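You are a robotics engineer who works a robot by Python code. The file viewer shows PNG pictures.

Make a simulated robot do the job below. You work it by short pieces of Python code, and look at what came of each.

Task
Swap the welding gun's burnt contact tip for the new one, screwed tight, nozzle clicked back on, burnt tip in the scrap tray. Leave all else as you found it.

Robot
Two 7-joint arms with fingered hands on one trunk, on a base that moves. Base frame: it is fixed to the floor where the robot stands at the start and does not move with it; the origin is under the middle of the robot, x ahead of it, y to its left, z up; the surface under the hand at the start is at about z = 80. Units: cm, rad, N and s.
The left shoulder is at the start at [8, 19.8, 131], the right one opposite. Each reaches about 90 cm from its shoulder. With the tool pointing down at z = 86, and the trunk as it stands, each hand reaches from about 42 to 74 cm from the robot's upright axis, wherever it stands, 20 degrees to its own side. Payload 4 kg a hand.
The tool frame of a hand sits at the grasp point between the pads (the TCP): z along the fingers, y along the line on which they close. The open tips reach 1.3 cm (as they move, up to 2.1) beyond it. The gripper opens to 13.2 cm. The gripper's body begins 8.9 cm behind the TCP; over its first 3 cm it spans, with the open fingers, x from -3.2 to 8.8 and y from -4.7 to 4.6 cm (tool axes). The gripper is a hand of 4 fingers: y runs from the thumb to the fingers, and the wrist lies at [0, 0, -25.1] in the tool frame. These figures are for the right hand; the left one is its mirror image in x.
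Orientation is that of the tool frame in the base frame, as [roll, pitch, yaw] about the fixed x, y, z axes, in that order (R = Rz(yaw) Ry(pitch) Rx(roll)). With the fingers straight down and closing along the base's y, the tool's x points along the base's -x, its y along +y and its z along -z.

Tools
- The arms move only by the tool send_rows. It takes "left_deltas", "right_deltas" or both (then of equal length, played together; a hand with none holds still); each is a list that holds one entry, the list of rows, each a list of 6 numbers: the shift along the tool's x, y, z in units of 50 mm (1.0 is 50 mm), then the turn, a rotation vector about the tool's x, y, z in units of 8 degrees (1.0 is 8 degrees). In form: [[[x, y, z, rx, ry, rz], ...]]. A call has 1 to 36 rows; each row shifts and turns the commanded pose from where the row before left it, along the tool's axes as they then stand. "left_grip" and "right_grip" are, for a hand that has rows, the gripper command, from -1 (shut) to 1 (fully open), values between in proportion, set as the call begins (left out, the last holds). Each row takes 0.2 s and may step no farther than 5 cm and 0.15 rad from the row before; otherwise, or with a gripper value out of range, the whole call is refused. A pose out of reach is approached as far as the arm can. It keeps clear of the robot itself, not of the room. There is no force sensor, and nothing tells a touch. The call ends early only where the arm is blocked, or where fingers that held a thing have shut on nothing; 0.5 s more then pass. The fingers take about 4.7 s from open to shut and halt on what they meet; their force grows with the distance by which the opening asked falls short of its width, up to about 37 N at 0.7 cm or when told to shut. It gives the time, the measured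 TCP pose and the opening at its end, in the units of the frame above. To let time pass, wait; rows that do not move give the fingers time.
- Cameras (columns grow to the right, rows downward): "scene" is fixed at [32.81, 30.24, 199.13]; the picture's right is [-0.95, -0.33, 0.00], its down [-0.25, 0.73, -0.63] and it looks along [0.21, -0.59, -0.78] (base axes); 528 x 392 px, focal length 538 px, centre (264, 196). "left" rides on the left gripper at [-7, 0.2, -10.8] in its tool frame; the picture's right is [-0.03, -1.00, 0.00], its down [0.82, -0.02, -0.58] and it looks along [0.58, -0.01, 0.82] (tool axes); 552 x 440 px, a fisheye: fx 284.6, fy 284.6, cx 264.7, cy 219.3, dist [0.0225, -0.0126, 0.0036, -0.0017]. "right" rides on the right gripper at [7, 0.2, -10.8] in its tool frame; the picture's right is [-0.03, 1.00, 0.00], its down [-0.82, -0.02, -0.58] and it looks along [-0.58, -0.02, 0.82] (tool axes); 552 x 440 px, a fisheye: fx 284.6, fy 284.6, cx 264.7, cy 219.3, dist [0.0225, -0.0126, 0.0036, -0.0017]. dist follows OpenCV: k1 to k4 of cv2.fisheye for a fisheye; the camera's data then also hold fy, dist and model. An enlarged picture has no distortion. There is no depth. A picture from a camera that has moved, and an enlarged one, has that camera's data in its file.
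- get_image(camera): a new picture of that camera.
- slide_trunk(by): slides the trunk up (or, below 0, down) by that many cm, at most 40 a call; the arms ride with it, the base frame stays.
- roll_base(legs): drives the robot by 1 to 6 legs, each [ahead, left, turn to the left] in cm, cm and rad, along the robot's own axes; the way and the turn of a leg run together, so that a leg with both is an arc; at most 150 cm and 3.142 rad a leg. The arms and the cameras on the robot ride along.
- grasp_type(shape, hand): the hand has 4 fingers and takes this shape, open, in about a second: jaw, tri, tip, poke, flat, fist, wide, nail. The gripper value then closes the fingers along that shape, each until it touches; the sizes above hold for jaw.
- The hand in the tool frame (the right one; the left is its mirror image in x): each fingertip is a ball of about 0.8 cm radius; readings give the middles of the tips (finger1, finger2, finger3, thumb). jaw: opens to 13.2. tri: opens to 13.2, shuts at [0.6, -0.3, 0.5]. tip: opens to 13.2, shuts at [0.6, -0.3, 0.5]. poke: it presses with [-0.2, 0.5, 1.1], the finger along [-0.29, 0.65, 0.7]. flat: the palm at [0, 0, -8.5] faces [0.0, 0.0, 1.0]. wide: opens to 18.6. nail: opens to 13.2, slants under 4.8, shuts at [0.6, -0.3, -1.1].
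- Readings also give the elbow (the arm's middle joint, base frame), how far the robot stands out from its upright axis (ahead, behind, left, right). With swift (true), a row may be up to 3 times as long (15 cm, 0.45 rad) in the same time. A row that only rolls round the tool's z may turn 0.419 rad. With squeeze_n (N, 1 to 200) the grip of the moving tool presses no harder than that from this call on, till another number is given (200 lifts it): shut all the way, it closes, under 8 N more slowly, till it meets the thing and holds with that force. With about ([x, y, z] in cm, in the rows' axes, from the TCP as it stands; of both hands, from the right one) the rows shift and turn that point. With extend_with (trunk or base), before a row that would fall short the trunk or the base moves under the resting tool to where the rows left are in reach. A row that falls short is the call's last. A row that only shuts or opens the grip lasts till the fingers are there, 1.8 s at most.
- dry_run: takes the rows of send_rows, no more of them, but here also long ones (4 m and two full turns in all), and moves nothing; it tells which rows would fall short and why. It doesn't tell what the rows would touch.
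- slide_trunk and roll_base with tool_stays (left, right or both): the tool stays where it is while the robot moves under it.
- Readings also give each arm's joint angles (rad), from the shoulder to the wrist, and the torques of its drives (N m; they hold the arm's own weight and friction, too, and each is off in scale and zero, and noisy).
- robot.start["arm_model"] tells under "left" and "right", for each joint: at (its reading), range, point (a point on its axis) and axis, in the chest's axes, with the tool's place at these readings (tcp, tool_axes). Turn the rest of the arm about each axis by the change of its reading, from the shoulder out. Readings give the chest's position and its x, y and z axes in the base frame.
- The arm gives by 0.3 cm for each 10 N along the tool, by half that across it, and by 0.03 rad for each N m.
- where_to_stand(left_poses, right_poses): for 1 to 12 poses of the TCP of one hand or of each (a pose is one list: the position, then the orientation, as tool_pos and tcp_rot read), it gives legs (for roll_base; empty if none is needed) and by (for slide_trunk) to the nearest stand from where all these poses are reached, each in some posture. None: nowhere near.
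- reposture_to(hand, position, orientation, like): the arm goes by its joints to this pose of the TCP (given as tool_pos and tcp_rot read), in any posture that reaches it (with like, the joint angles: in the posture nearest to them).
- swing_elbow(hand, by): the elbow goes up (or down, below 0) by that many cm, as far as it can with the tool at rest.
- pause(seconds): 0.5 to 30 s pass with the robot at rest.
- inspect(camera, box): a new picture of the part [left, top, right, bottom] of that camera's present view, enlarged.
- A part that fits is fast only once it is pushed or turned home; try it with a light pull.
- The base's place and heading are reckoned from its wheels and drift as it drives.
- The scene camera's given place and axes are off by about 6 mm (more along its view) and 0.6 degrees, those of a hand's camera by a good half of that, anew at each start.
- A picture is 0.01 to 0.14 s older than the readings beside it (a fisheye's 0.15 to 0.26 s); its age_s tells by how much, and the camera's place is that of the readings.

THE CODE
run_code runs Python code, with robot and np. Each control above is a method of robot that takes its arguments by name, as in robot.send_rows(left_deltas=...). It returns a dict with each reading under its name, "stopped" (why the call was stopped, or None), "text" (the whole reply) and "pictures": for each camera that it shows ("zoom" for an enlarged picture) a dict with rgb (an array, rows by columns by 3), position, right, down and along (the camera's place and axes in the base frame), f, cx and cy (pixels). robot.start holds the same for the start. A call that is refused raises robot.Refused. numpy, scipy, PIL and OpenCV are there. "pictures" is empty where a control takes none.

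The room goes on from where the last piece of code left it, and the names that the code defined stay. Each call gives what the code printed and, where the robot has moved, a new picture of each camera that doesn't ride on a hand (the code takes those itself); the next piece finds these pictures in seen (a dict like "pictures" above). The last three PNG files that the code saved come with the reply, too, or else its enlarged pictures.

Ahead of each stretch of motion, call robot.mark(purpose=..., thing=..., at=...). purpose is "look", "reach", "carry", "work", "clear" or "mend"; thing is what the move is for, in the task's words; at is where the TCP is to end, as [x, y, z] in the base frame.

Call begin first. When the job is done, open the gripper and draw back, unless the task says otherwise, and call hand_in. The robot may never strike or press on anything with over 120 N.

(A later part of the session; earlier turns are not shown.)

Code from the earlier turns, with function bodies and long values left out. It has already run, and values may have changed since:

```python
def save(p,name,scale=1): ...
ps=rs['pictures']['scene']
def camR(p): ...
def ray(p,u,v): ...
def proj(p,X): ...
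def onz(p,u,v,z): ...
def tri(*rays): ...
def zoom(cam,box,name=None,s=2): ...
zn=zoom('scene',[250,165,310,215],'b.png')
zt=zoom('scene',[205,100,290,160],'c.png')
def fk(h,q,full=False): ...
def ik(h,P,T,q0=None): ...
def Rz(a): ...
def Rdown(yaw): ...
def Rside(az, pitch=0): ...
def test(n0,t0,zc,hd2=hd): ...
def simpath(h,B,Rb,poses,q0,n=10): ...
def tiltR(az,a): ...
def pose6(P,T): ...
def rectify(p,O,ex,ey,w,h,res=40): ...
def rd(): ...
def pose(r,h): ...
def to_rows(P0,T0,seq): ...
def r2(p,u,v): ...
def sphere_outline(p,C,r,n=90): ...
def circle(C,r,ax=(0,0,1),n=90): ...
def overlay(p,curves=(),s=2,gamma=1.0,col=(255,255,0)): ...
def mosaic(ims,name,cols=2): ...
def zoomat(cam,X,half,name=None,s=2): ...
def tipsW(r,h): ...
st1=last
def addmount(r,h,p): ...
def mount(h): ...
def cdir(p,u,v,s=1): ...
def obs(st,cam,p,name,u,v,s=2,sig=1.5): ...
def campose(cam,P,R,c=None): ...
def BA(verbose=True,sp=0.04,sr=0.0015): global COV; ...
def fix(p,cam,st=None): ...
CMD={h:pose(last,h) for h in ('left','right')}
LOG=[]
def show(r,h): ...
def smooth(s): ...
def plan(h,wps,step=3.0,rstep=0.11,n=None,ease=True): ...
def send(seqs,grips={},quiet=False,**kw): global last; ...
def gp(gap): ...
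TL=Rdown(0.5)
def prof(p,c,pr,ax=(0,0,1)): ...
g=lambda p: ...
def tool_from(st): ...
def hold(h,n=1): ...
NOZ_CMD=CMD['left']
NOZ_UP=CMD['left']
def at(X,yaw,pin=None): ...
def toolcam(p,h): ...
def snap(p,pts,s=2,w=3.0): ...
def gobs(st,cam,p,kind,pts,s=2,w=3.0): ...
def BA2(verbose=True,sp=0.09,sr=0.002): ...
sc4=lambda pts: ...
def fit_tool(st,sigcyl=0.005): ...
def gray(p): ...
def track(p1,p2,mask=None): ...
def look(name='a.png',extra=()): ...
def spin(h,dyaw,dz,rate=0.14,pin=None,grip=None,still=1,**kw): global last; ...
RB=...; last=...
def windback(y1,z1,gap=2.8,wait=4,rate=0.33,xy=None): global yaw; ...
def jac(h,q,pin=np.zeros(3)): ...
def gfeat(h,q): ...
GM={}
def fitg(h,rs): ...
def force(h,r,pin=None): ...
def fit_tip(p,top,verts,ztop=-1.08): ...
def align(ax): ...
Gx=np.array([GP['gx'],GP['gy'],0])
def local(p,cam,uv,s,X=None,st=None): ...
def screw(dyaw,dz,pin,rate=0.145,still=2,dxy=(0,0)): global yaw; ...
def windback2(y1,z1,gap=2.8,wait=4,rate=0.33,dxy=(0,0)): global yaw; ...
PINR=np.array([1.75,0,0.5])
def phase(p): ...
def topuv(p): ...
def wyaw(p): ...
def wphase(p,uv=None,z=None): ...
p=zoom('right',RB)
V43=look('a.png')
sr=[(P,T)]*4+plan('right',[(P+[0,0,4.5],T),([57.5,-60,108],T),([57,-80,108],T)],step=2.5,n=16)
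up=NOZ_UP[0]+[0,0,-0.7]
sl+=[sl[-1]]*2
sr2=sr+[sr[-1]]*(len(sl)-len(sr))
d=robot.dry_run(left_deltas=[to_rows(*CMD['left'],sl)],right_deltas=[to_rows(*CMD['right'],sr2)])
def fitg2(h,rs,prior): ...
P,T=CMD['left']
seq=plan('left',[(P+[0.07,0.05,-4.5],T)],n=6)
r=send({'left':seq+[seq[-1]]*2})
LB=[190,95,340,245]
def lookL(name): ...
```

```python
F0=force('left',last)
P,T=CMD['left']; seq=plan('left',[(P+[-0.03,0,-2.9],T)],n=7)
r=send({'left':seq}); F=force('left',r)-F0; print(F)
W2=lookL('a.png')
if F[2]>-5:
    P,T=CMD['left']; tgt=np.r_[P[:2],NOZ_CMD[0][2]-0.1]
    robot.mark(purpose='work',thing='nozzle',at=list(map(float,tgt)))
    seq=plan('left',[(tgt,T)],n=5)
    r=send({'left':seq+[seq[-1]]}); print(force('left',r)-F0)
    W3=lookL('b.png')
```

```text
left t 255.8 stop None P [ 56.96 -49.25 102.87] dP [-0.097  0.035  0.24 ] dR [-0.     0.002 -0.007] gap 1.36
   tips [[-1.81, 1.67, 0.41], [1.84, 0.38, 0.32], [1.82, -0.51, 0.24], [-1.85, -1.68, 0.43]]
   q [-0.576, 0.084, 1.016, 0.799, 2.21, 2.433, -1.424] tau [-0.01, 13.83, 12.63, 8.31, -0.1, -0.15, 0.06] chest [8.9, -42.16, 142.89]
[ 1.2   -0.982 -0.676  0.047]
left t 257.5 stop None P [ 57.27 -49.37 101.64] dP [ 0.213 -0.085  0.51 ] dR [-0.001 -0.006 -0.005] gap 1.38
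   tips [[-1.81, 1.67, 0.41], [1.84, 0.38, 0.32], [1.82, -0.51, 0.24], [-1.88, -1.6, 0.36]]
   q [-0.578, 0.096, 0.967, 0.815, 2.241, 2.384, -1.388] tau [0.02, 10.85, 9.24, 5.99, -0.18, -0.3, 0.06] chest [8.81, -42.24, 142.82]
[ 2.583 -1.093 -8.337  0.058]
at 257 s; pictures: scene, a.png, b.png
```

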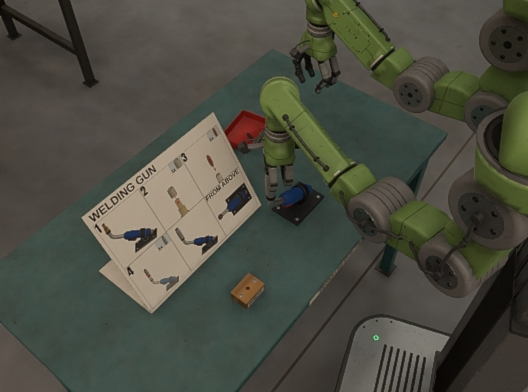

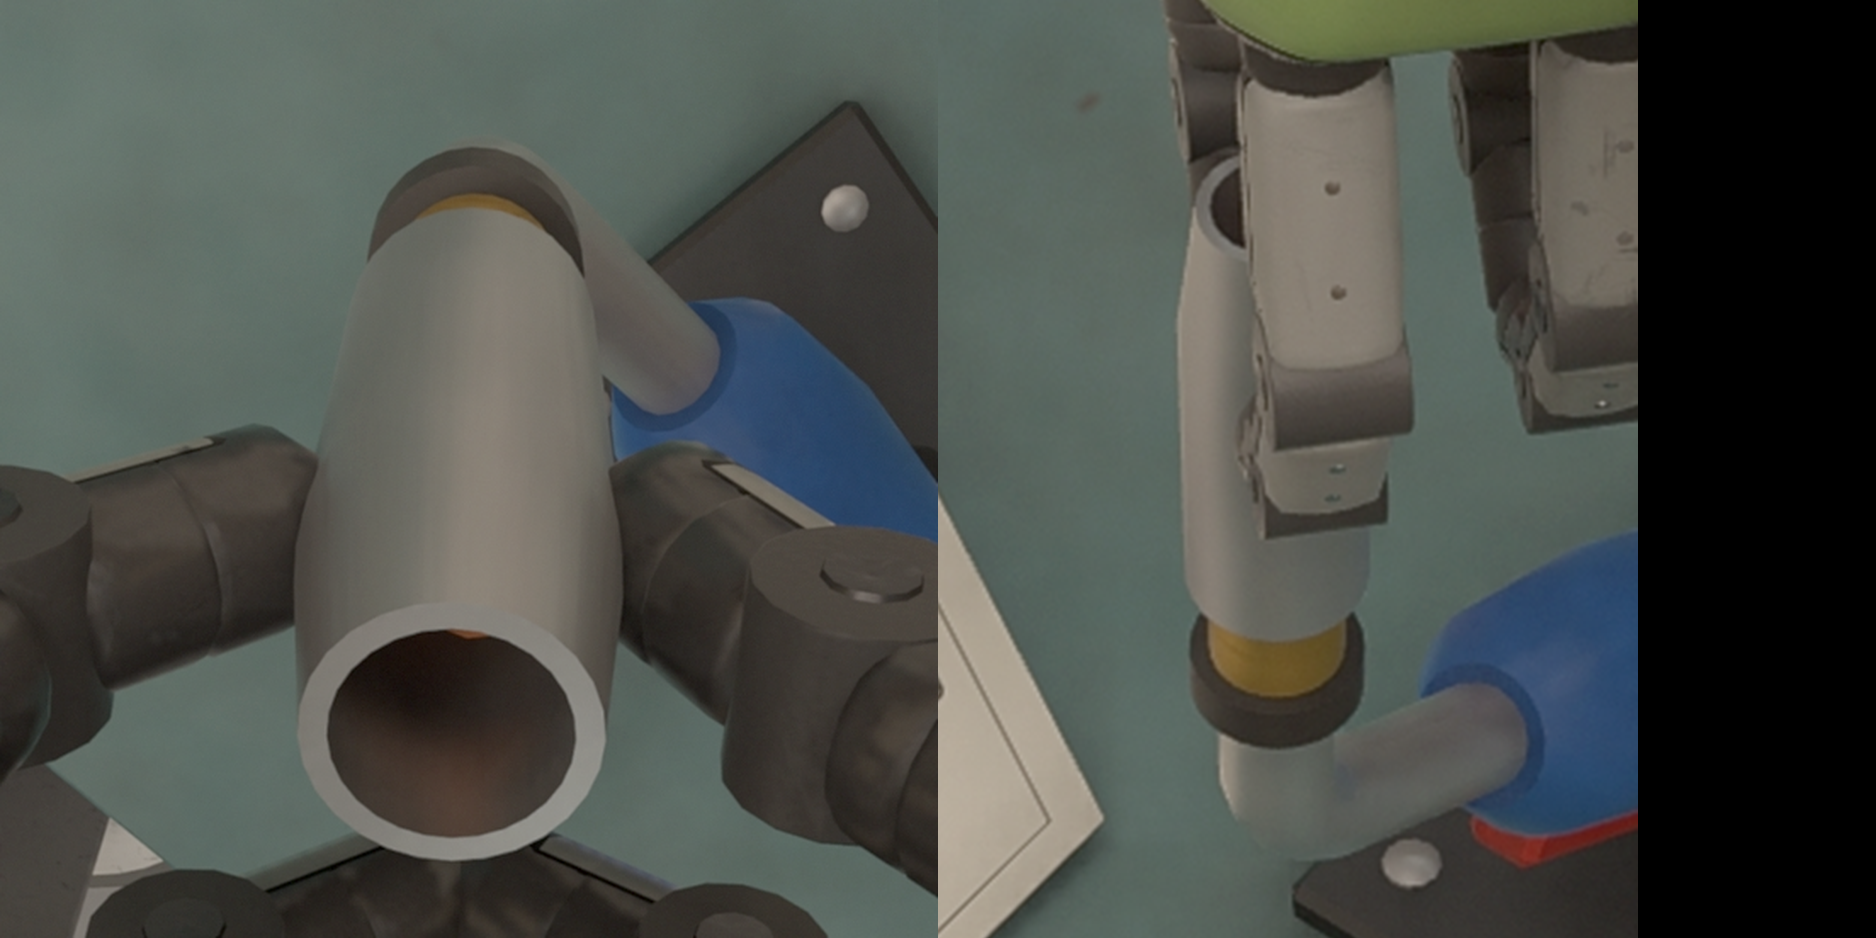

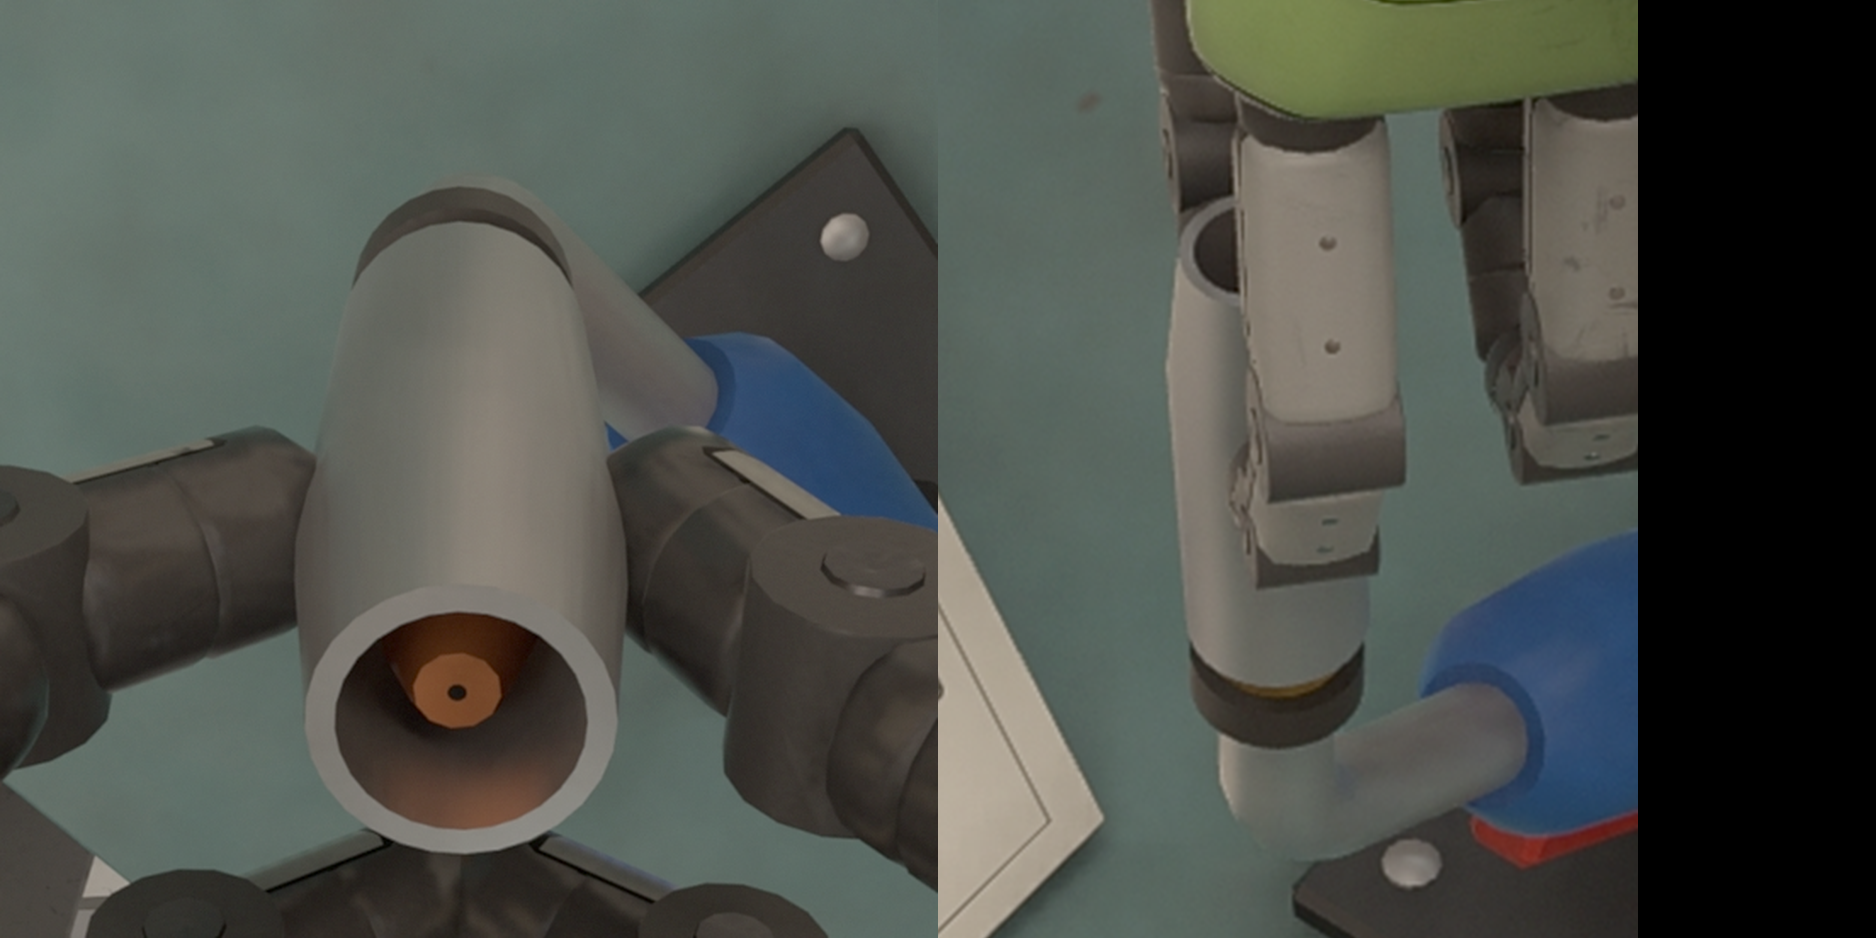

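```python
P,T=CMD['left']; PSEAT=P.copy(); seq=plan('left',[(P+[-0.4,0.15,-0.5],T)],n=5)
r=send({'left':seq+[seq[-1]]}); print(force('left',r)-F0)
W4=lookL('a.png')
```

```text
left t 259.2 stop None P [ 56.88 -49.26 101.42] dP [ 0.223 -0.125  0.79 ] dR [-0.004 -0.013 -0.007] gap 1.39
   tips [[-1.82, 1.63, 0.32], [1.84, 0.38, 0.32], [1.82, -0.51, 0.24], [-1.78, -1.57, 0.38]]
   q [-0.579, 0.073, 0.974, 0.836, 2.244, 2.377, -1.384] tau [0.37, 6.78, 6.85, 3.46, -0.18, 0.22, 0.17] chest [8.82, -42.29, 142.82]
[  0.027   0.913 -12.854   0.102]
at 259 s; pictures: scene, a.png
```

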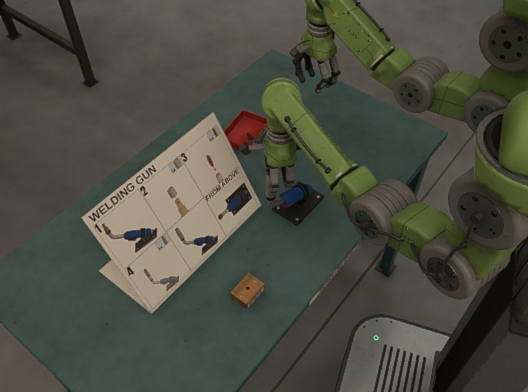

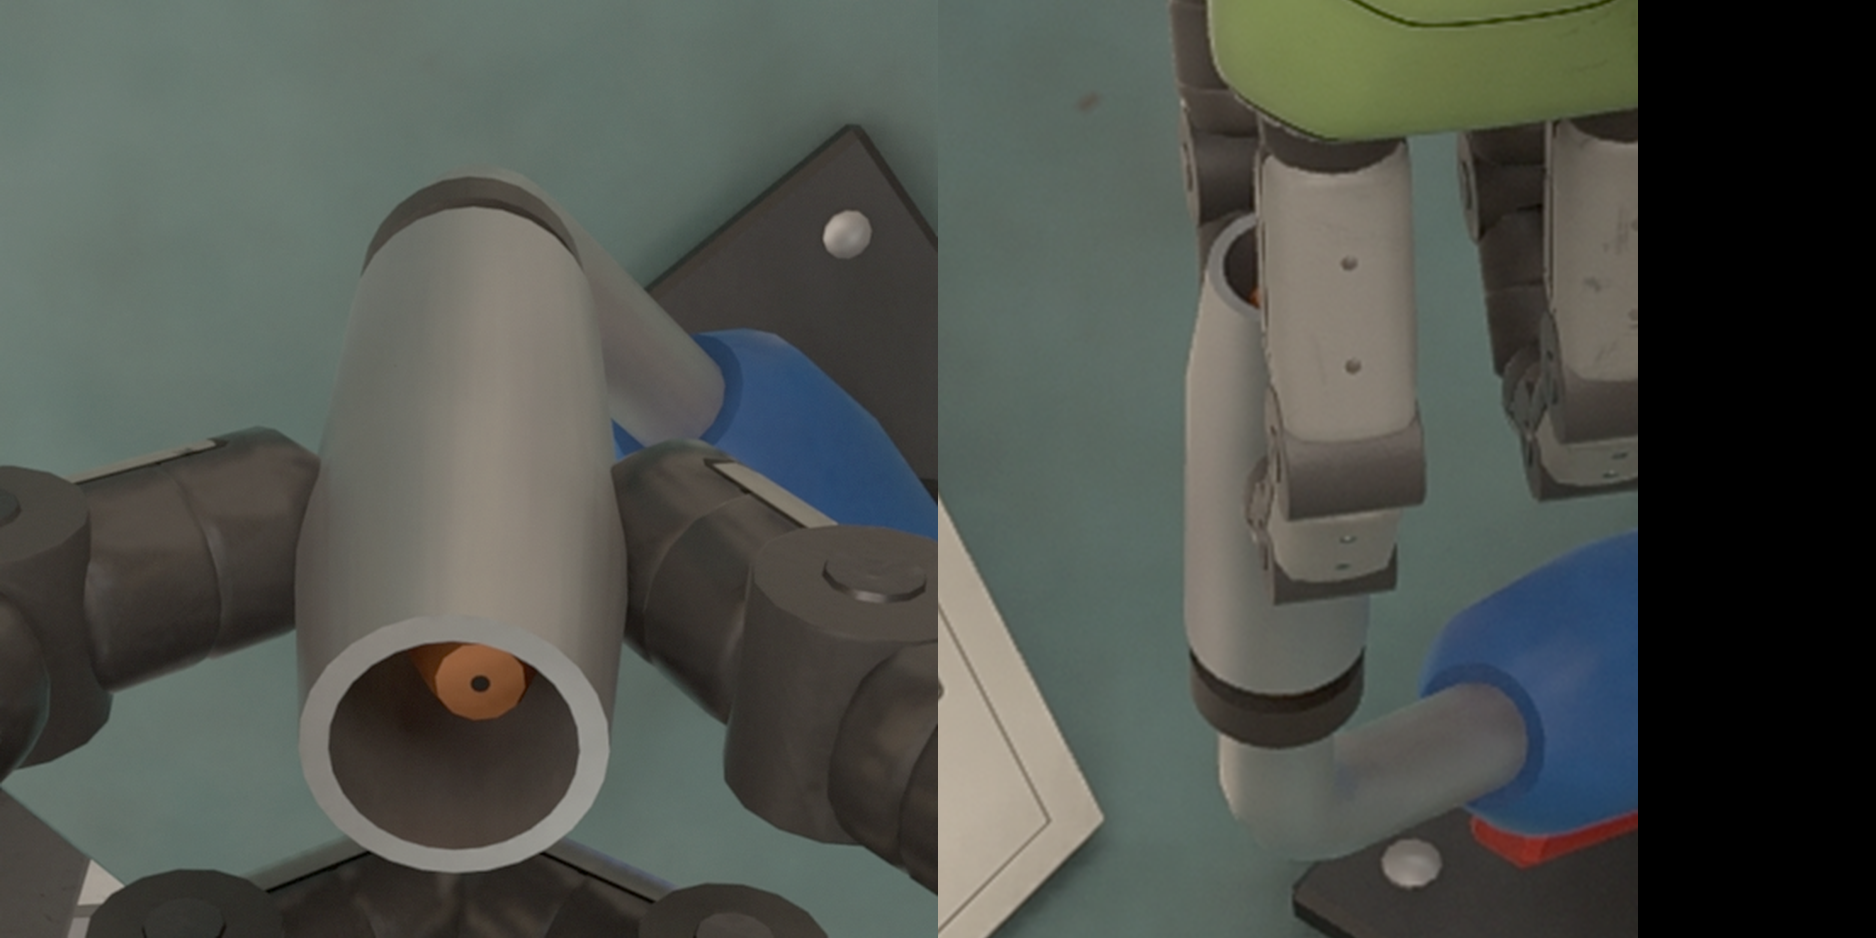

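```python
P,T=CMD['left']; seq=plan('left',[(P+[-0.06,-0.04,-0.45],T)],n=4)
r=send({'left':seq+[seq[-1]]}); print(force('left',r)-F0)
W5=lookL('a.png')
```

```text
left t 260.7 stop None P [ 56.87 -49.3  101.07] dP [ 0.273 -0.125  0.89 ] dR [-0.003 -0.015 -0.007] gap 1.45
   tips [[-1.82, 1.63, 0.32], [1.84, 0.38, 0.32], [1.82, -0.51, 0.24], [-1.94, -1.63, 0.46]]
   q [-0.581, 0.07, 0.963, 0.843, 2.253, 2.365, -1.374] tau [0.29, 6.04, 6.36, 3.64, -0.05, 0.42, 0.09] chest [8.85, -42.29, 142.82]
[ -1.212   1.294 -12.777   0.008]
at 261 s; pictures: scene, a.png
```

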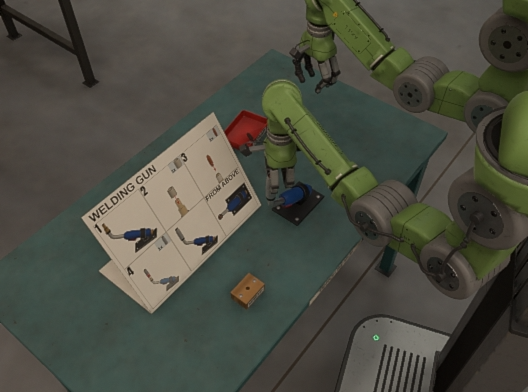

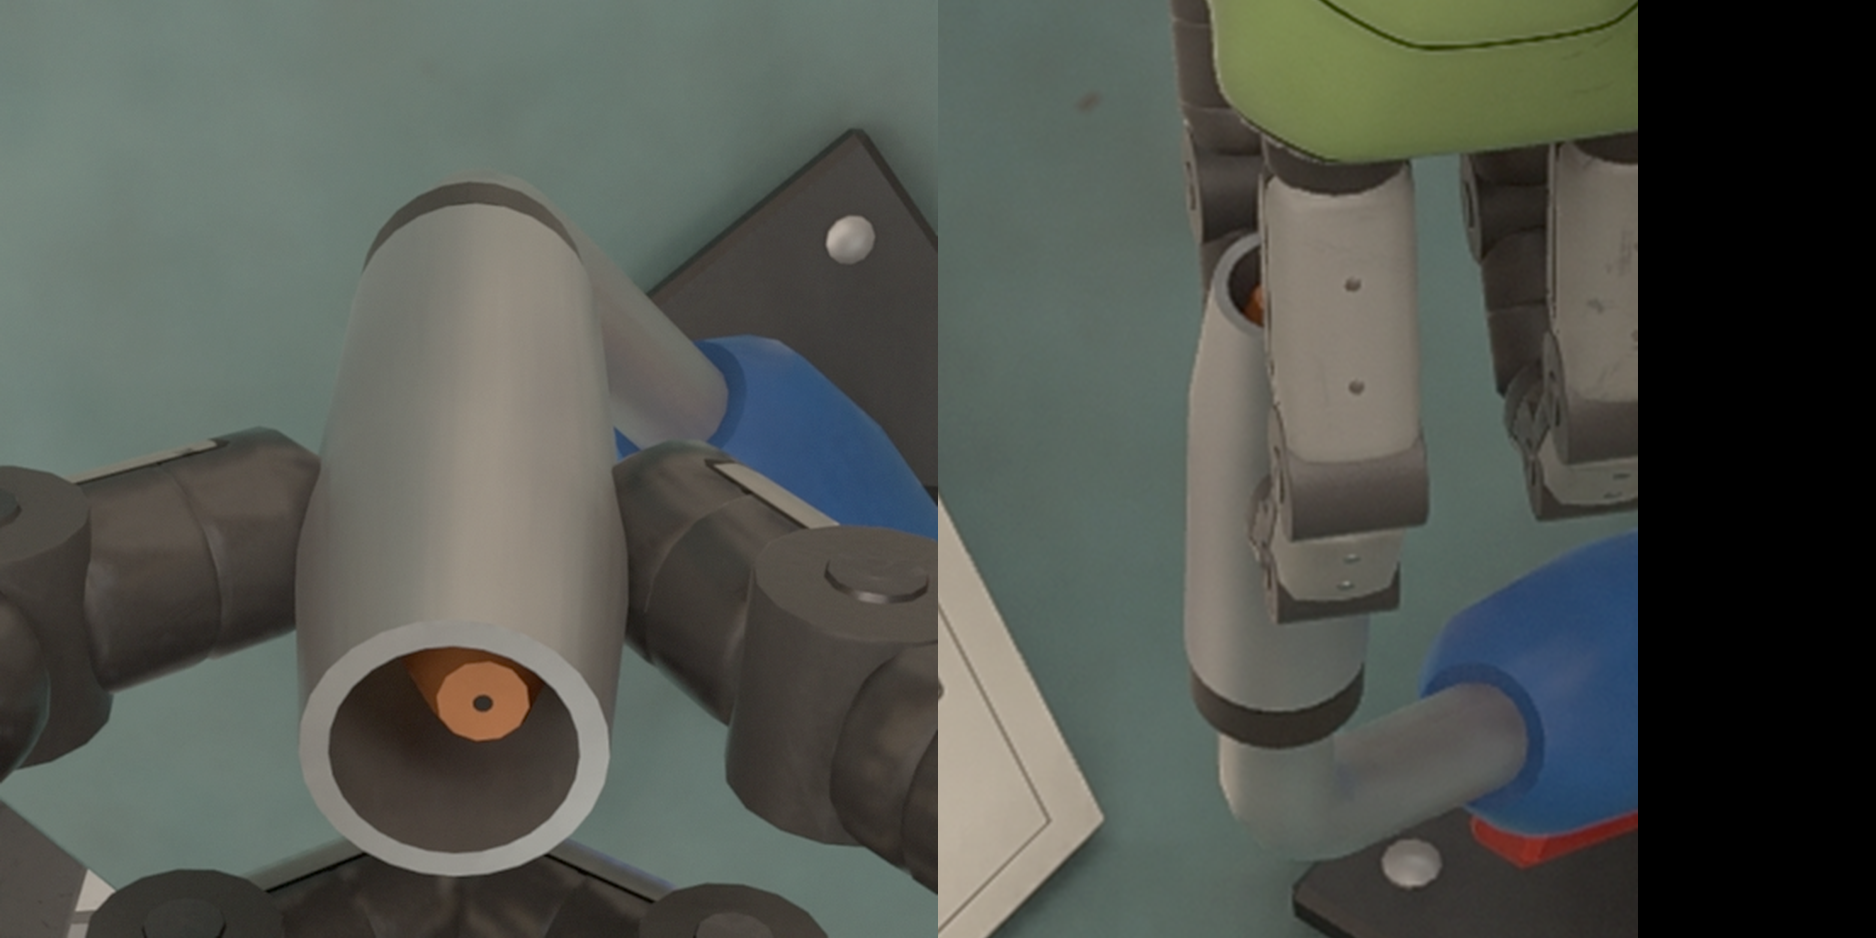

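```python
P,T=CMD['left']; seq=plan('left',[(P+[0.1,-0.1,-0.2],T)],n=3)
r=send({'left':seq+[seq[-1]]}); print(force('left',r)-F0)
W6=lookL('a.png')
seq=plan('left',[(NOZ_CMD[0]+[0,-0.03,-0.1],T)],n=6)
r=send({'left':seq+[seq[-1]]}); print(force('left',r)-F0)
W7=lookL('b.png')
```

```text
left t 262.0 stop None P [ 56.94 -49.32 100.85] dP [ 0.243 -0.045  0.87 ] dR [-0.003 -0.014 -0.005] gap 1.45
   tips [[-1.82, 1.63, 0.32], [1.84, 0.38, 0.32], [1.82, -0.51, 0.24], [-1.94, -1.63, 0.46]]
   q [-0.581, 0.079, 0.951, 0.84, 2.257, 2.356, -1.367] tau [-0.14, 6.66, 5.67, 2.84, 0.02, 0.29, 0.11] chest [8.77, -42.25, 142.83]
[  0.237  -0.078 -14.927   0.071]
left t 263.9 stop None P [ 57.   -49.34 101.11] dP [-0.017  0.025 -0.02 ] dR [-0.002  0.001 -0.004] gap 1.43
   tips [[-1.82, 1.63, 0.32], [1.84, 0.38, 0.32], [1.82, -0.51, 0.24], [-1.8, -1.56, 0.32]]
   q [-0.578, 0.093, 0.956, 0.819, 2.251, 2.377, -1.382] tau [0.65, 16.04, 13.36, 8.53, -0.35, -0.46, 0.06] chest [8.93, -42.3, 142.88]
[ 2.802 -0.965  0.746  0.083]
at 264 s; pictures: scene, a.png, b.png
```

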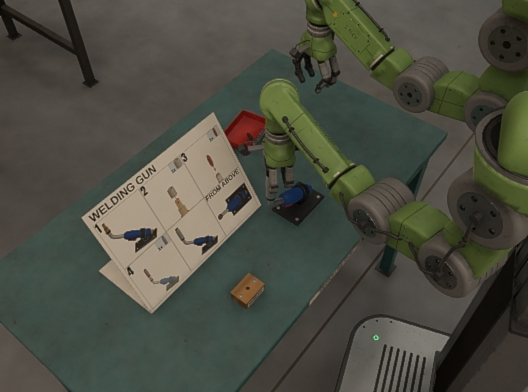

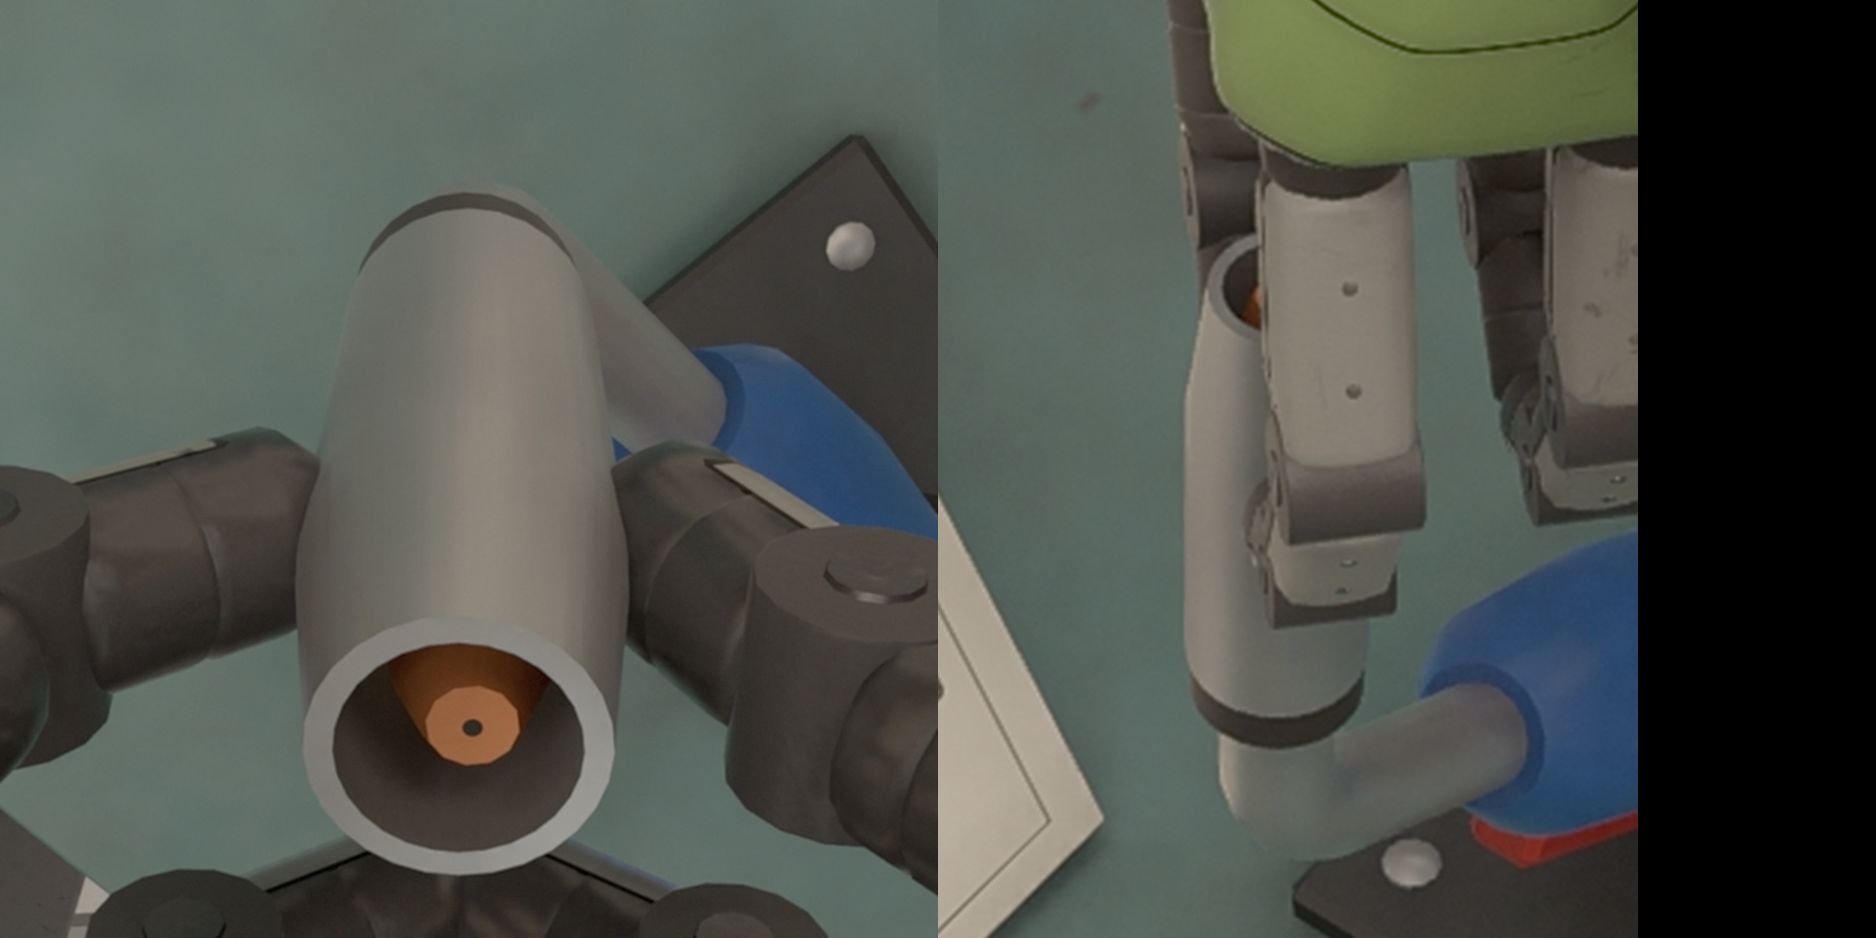

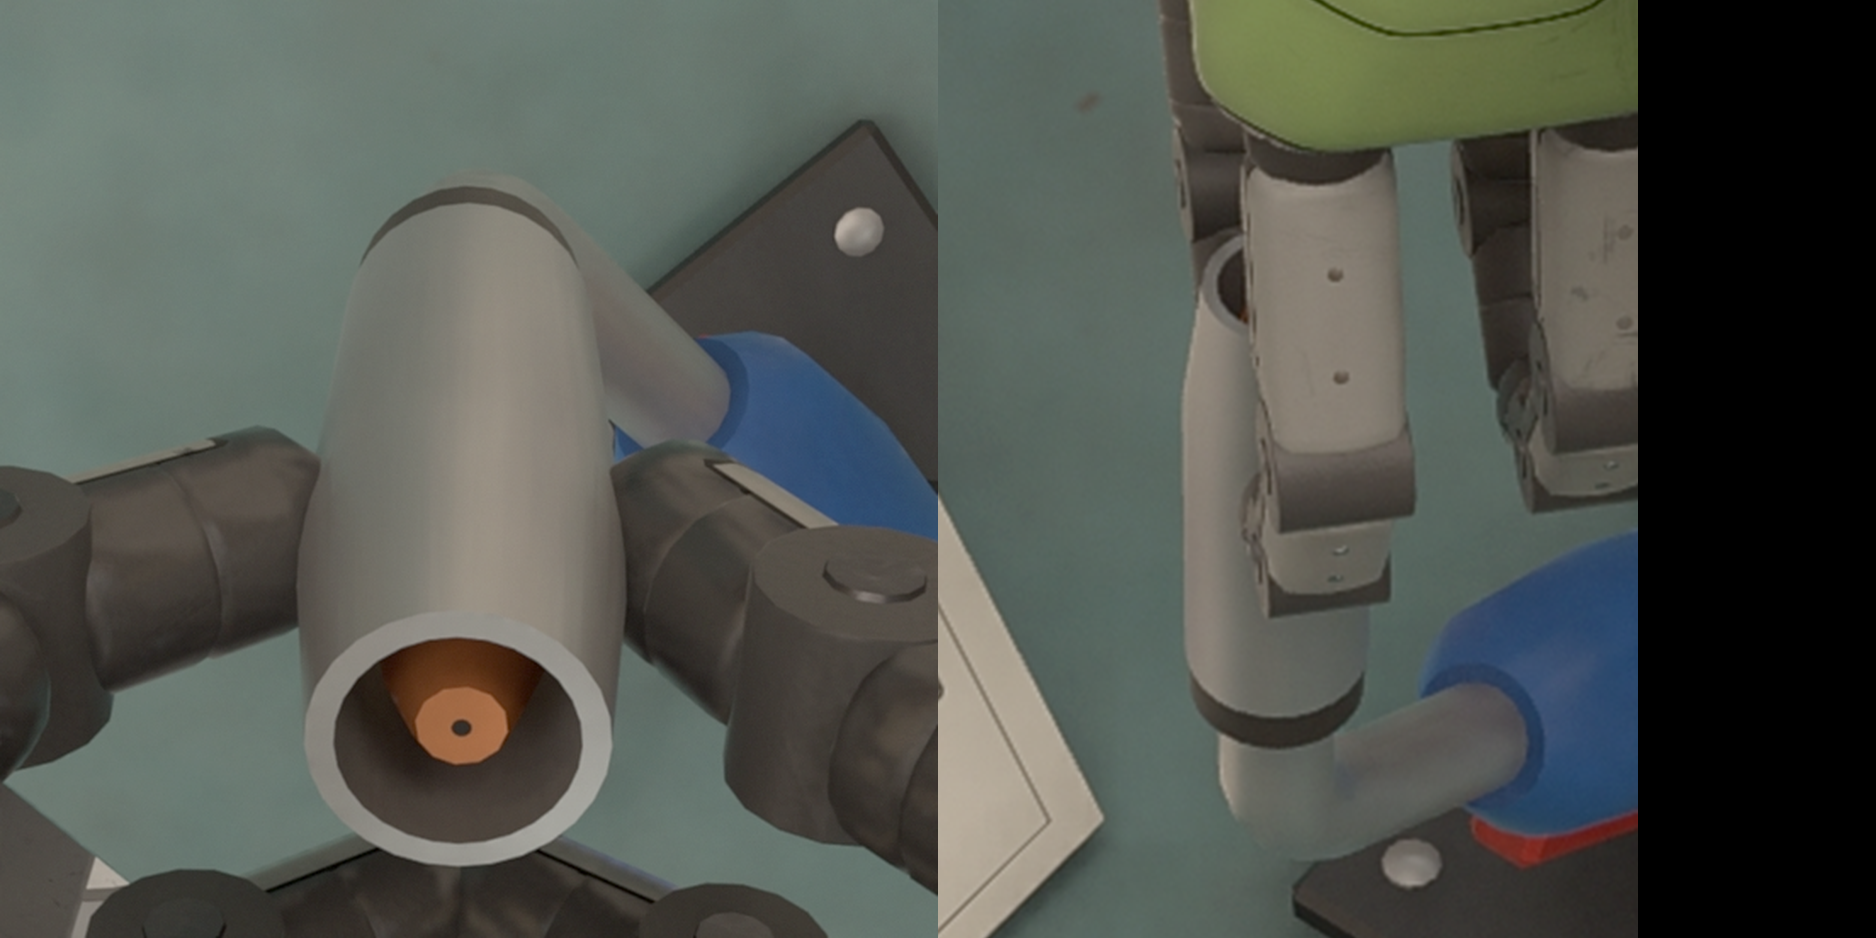

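```python
P,T=CMD['left']; seq=plan('left',[(P+[0,0,0.22],T)],n=2)
r=send({'left':seq+[seq[-1]]*2}); print(force('left',r)-F0)
W8=lookL('a.png')
mosaic([overlay(w[1],[],8,0.65).crop((1820,1950,2420,2400)) for w in (W5,W6,W7,W8)],'b.png',2)
```

```text
left t 265.2 stop None P [ 57.05 -49.29 101.22] dP [ 0.033  0.075 -0.13 ] dR [-0.002  0.008 -0.006] gap 1.42
   tips [[-1.71, 1.71, 0.41], [1.84, 0.38, 0.32], [1.82, -0.51, 0.24], [-1.8, -1.56, 0.32]]
   q [-0.579, 0.091, 0.962, 0.817, 2.248, 2.384, -1.384] tau [-0.62, 19.14, 15.72, 10.53, 0.0, -0.15, 0.08] chest [9.11, -42.27, 142.9]
[ 1.561 -2.512  6.691  0.12 ]
at 265 s; pictures: scene, a.png, b.png
```

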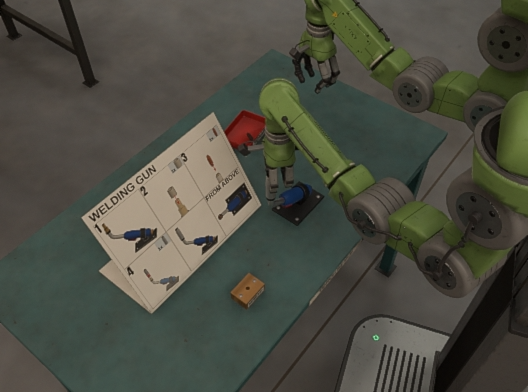

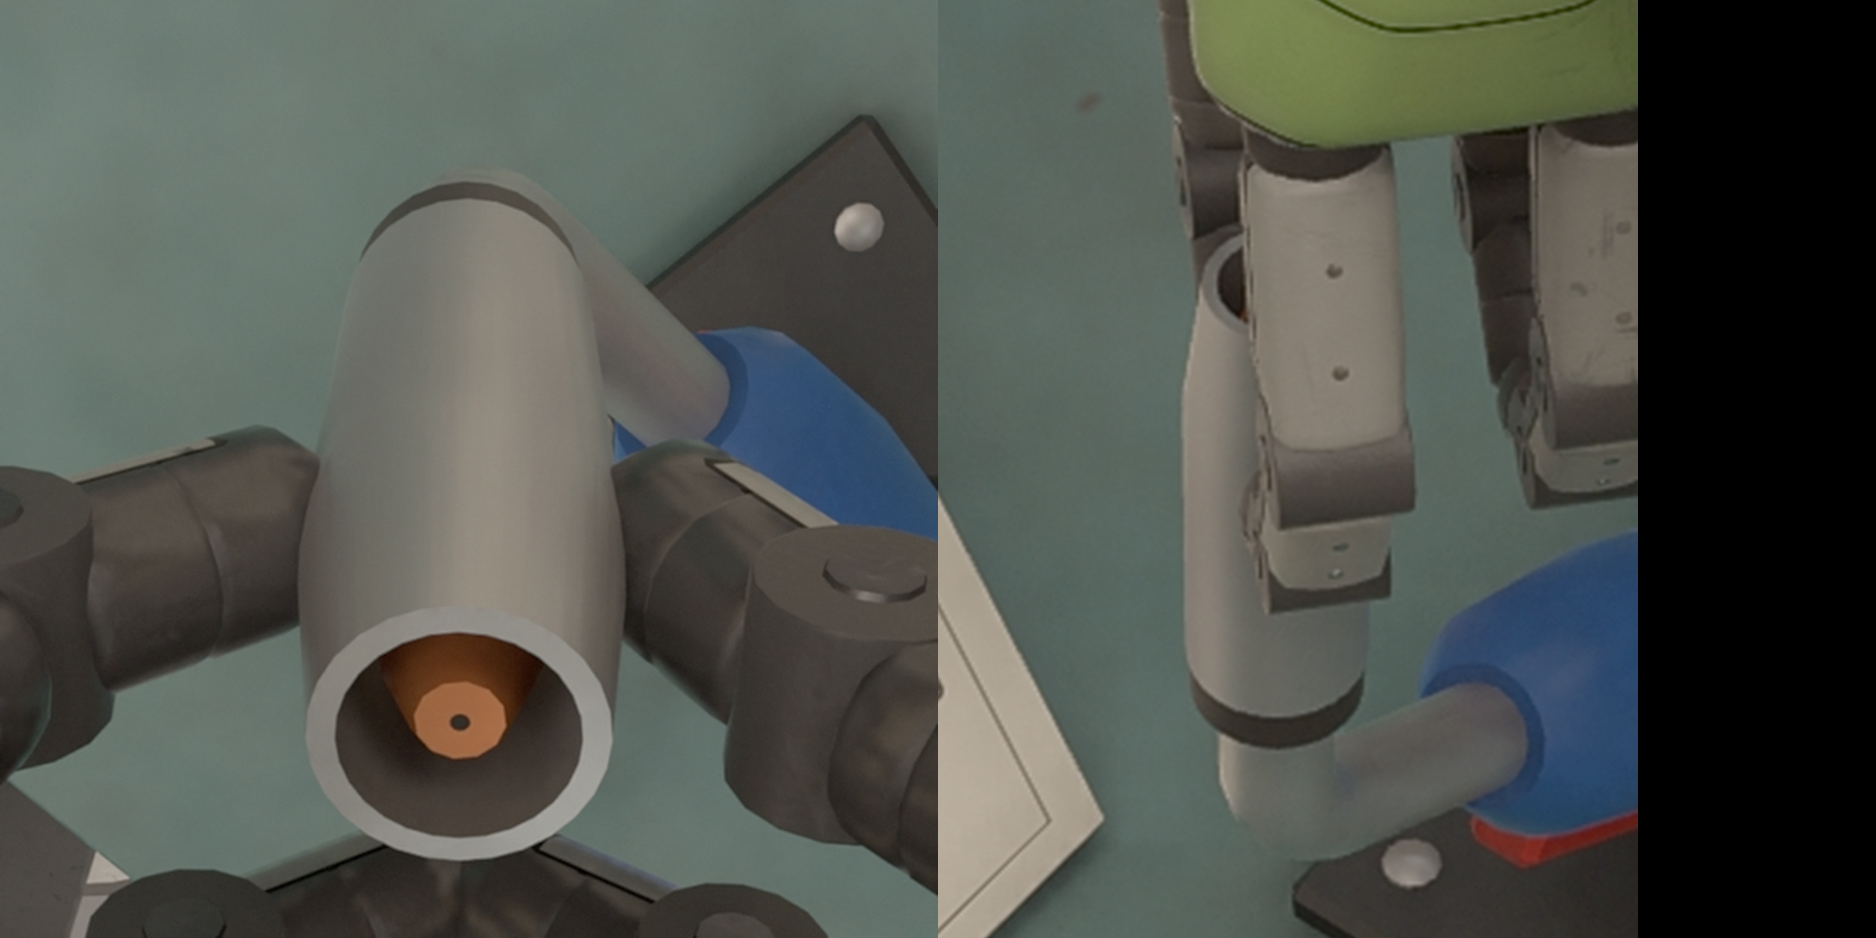

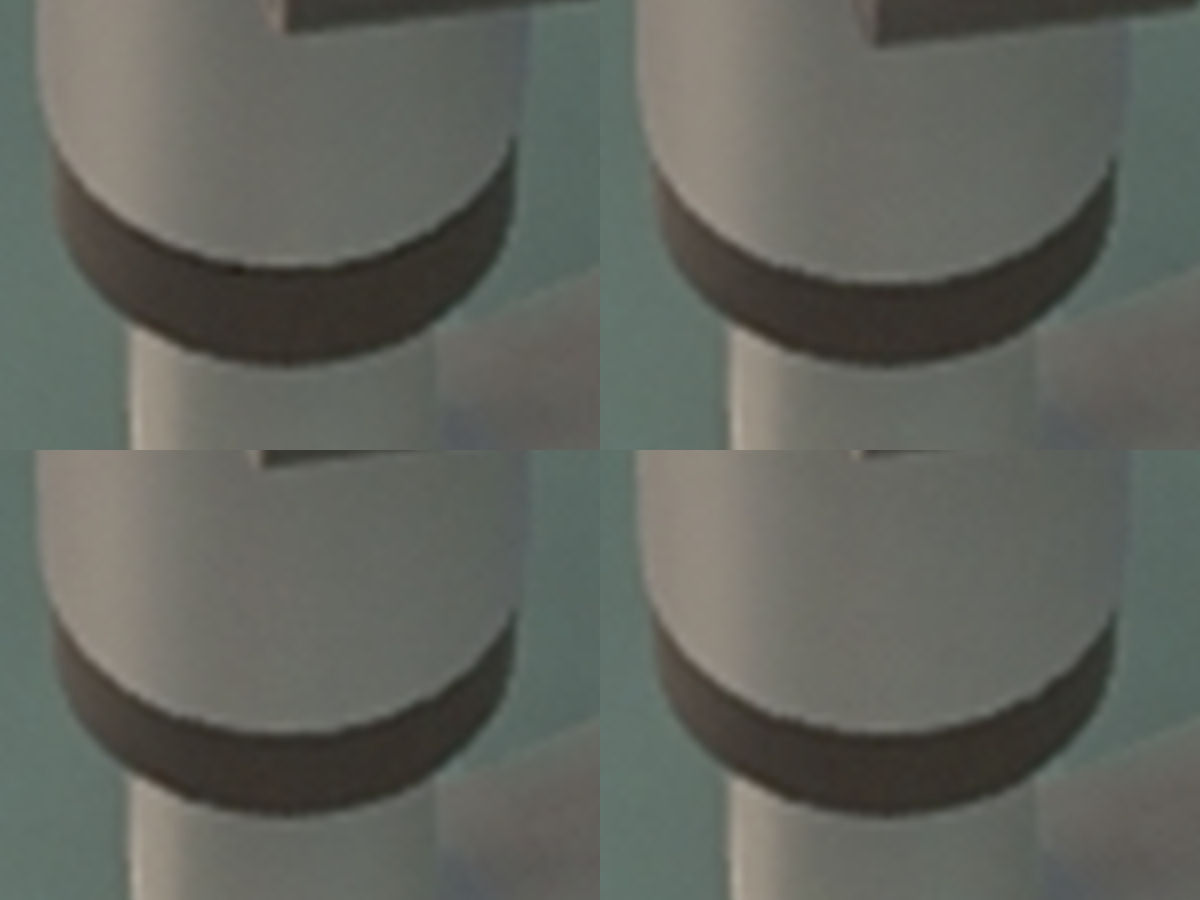

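```python
P,T=CMD['left']; Pq=P+[0,0,-0.3]; keep=CMD['left']; CMD['left']=(Pq,T)
seq=[(Pq,T)]*6+plan('left',[(Pq+[0,0,7],T),([57,-30,111],T)],step=2.2,n=16); CMD['left']=keep
d=robot.dry_run(left_deltas=[to_rows(*CMD['left'],seq)]); print(d['text'])
if d['text'].startswith('every'):
    robot.mark(purpose='clear',thing='nozzle',at=[57,-30,111])
    r=send({'left':seq,'right':hold('right',1)},{'left':1,'right':1})
    e1=zoom('scene',[250,165,310,215]); e2=zoom('scene',[205,100,290,160]); e3=robot.get_image(camera='scene')['pictures']['scene']
    mosaic([overlay(p,[],1.6,0.8) for p in (zn,e1,zt,e2)],'a.png'); mosaic([overlay(p,[],1.7,0.8) for p in (ps,e3)],'b.png')
    save(robot.get_image(camera='left')['pictures']['left'],'c.png',2)
```

```text
every row is in reach
left fingertips at the last pose, as now bent (base frame): [[57.9, -27.6, 110.6], [55.3, -30.4, 110.7], [55.7, -31.2, 110.7], [59.4, -30.5, 110.6]]
left t 270.7 stop None P [ 57.11 -30.06 111.13] dP [ 0.11 -0.06  0.13] dR [ 0.     0.003 -0.006] gap 13.14
   tips [[-1.81, 7.38, 0.64], [1.87, 7.44, 0.48], [1.85, -7.42, 0.5], [-1.8, -7.4, 0.51]]
   q [-0.173, -0.319, 1.634, 0.724, 1.927, 2.777, -2.11] tau [-0.42, 10.28, 12.0, 7.11, -0.14, -0.06, 0.11] chest [8.92, -42.21, 142.52]
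right t 270.7 stop None P [ 57.18 -79.99 107.5 ] dP [ 0.18  0.01 -0.5 ] dR [ 0.002 -0.     0.006] gap 13.16
   tips [[1.82, 7.46, 0.46], [-1.81, 7.44, 0.48], [-1.77, -7.41, 0.45], [1.94, -7.46, 0.58]]
   q [0.408, -0.079, 1.22, 0.906, 1.899, 2.806, 1.972] tau [0.45, 11.94, 12.08, 6.63, 0.03, 0.12, -0.07] chest [8.92, -42.21, 142.52]
at 271 s; pictures: scene, a.png, b.png, c.png
```

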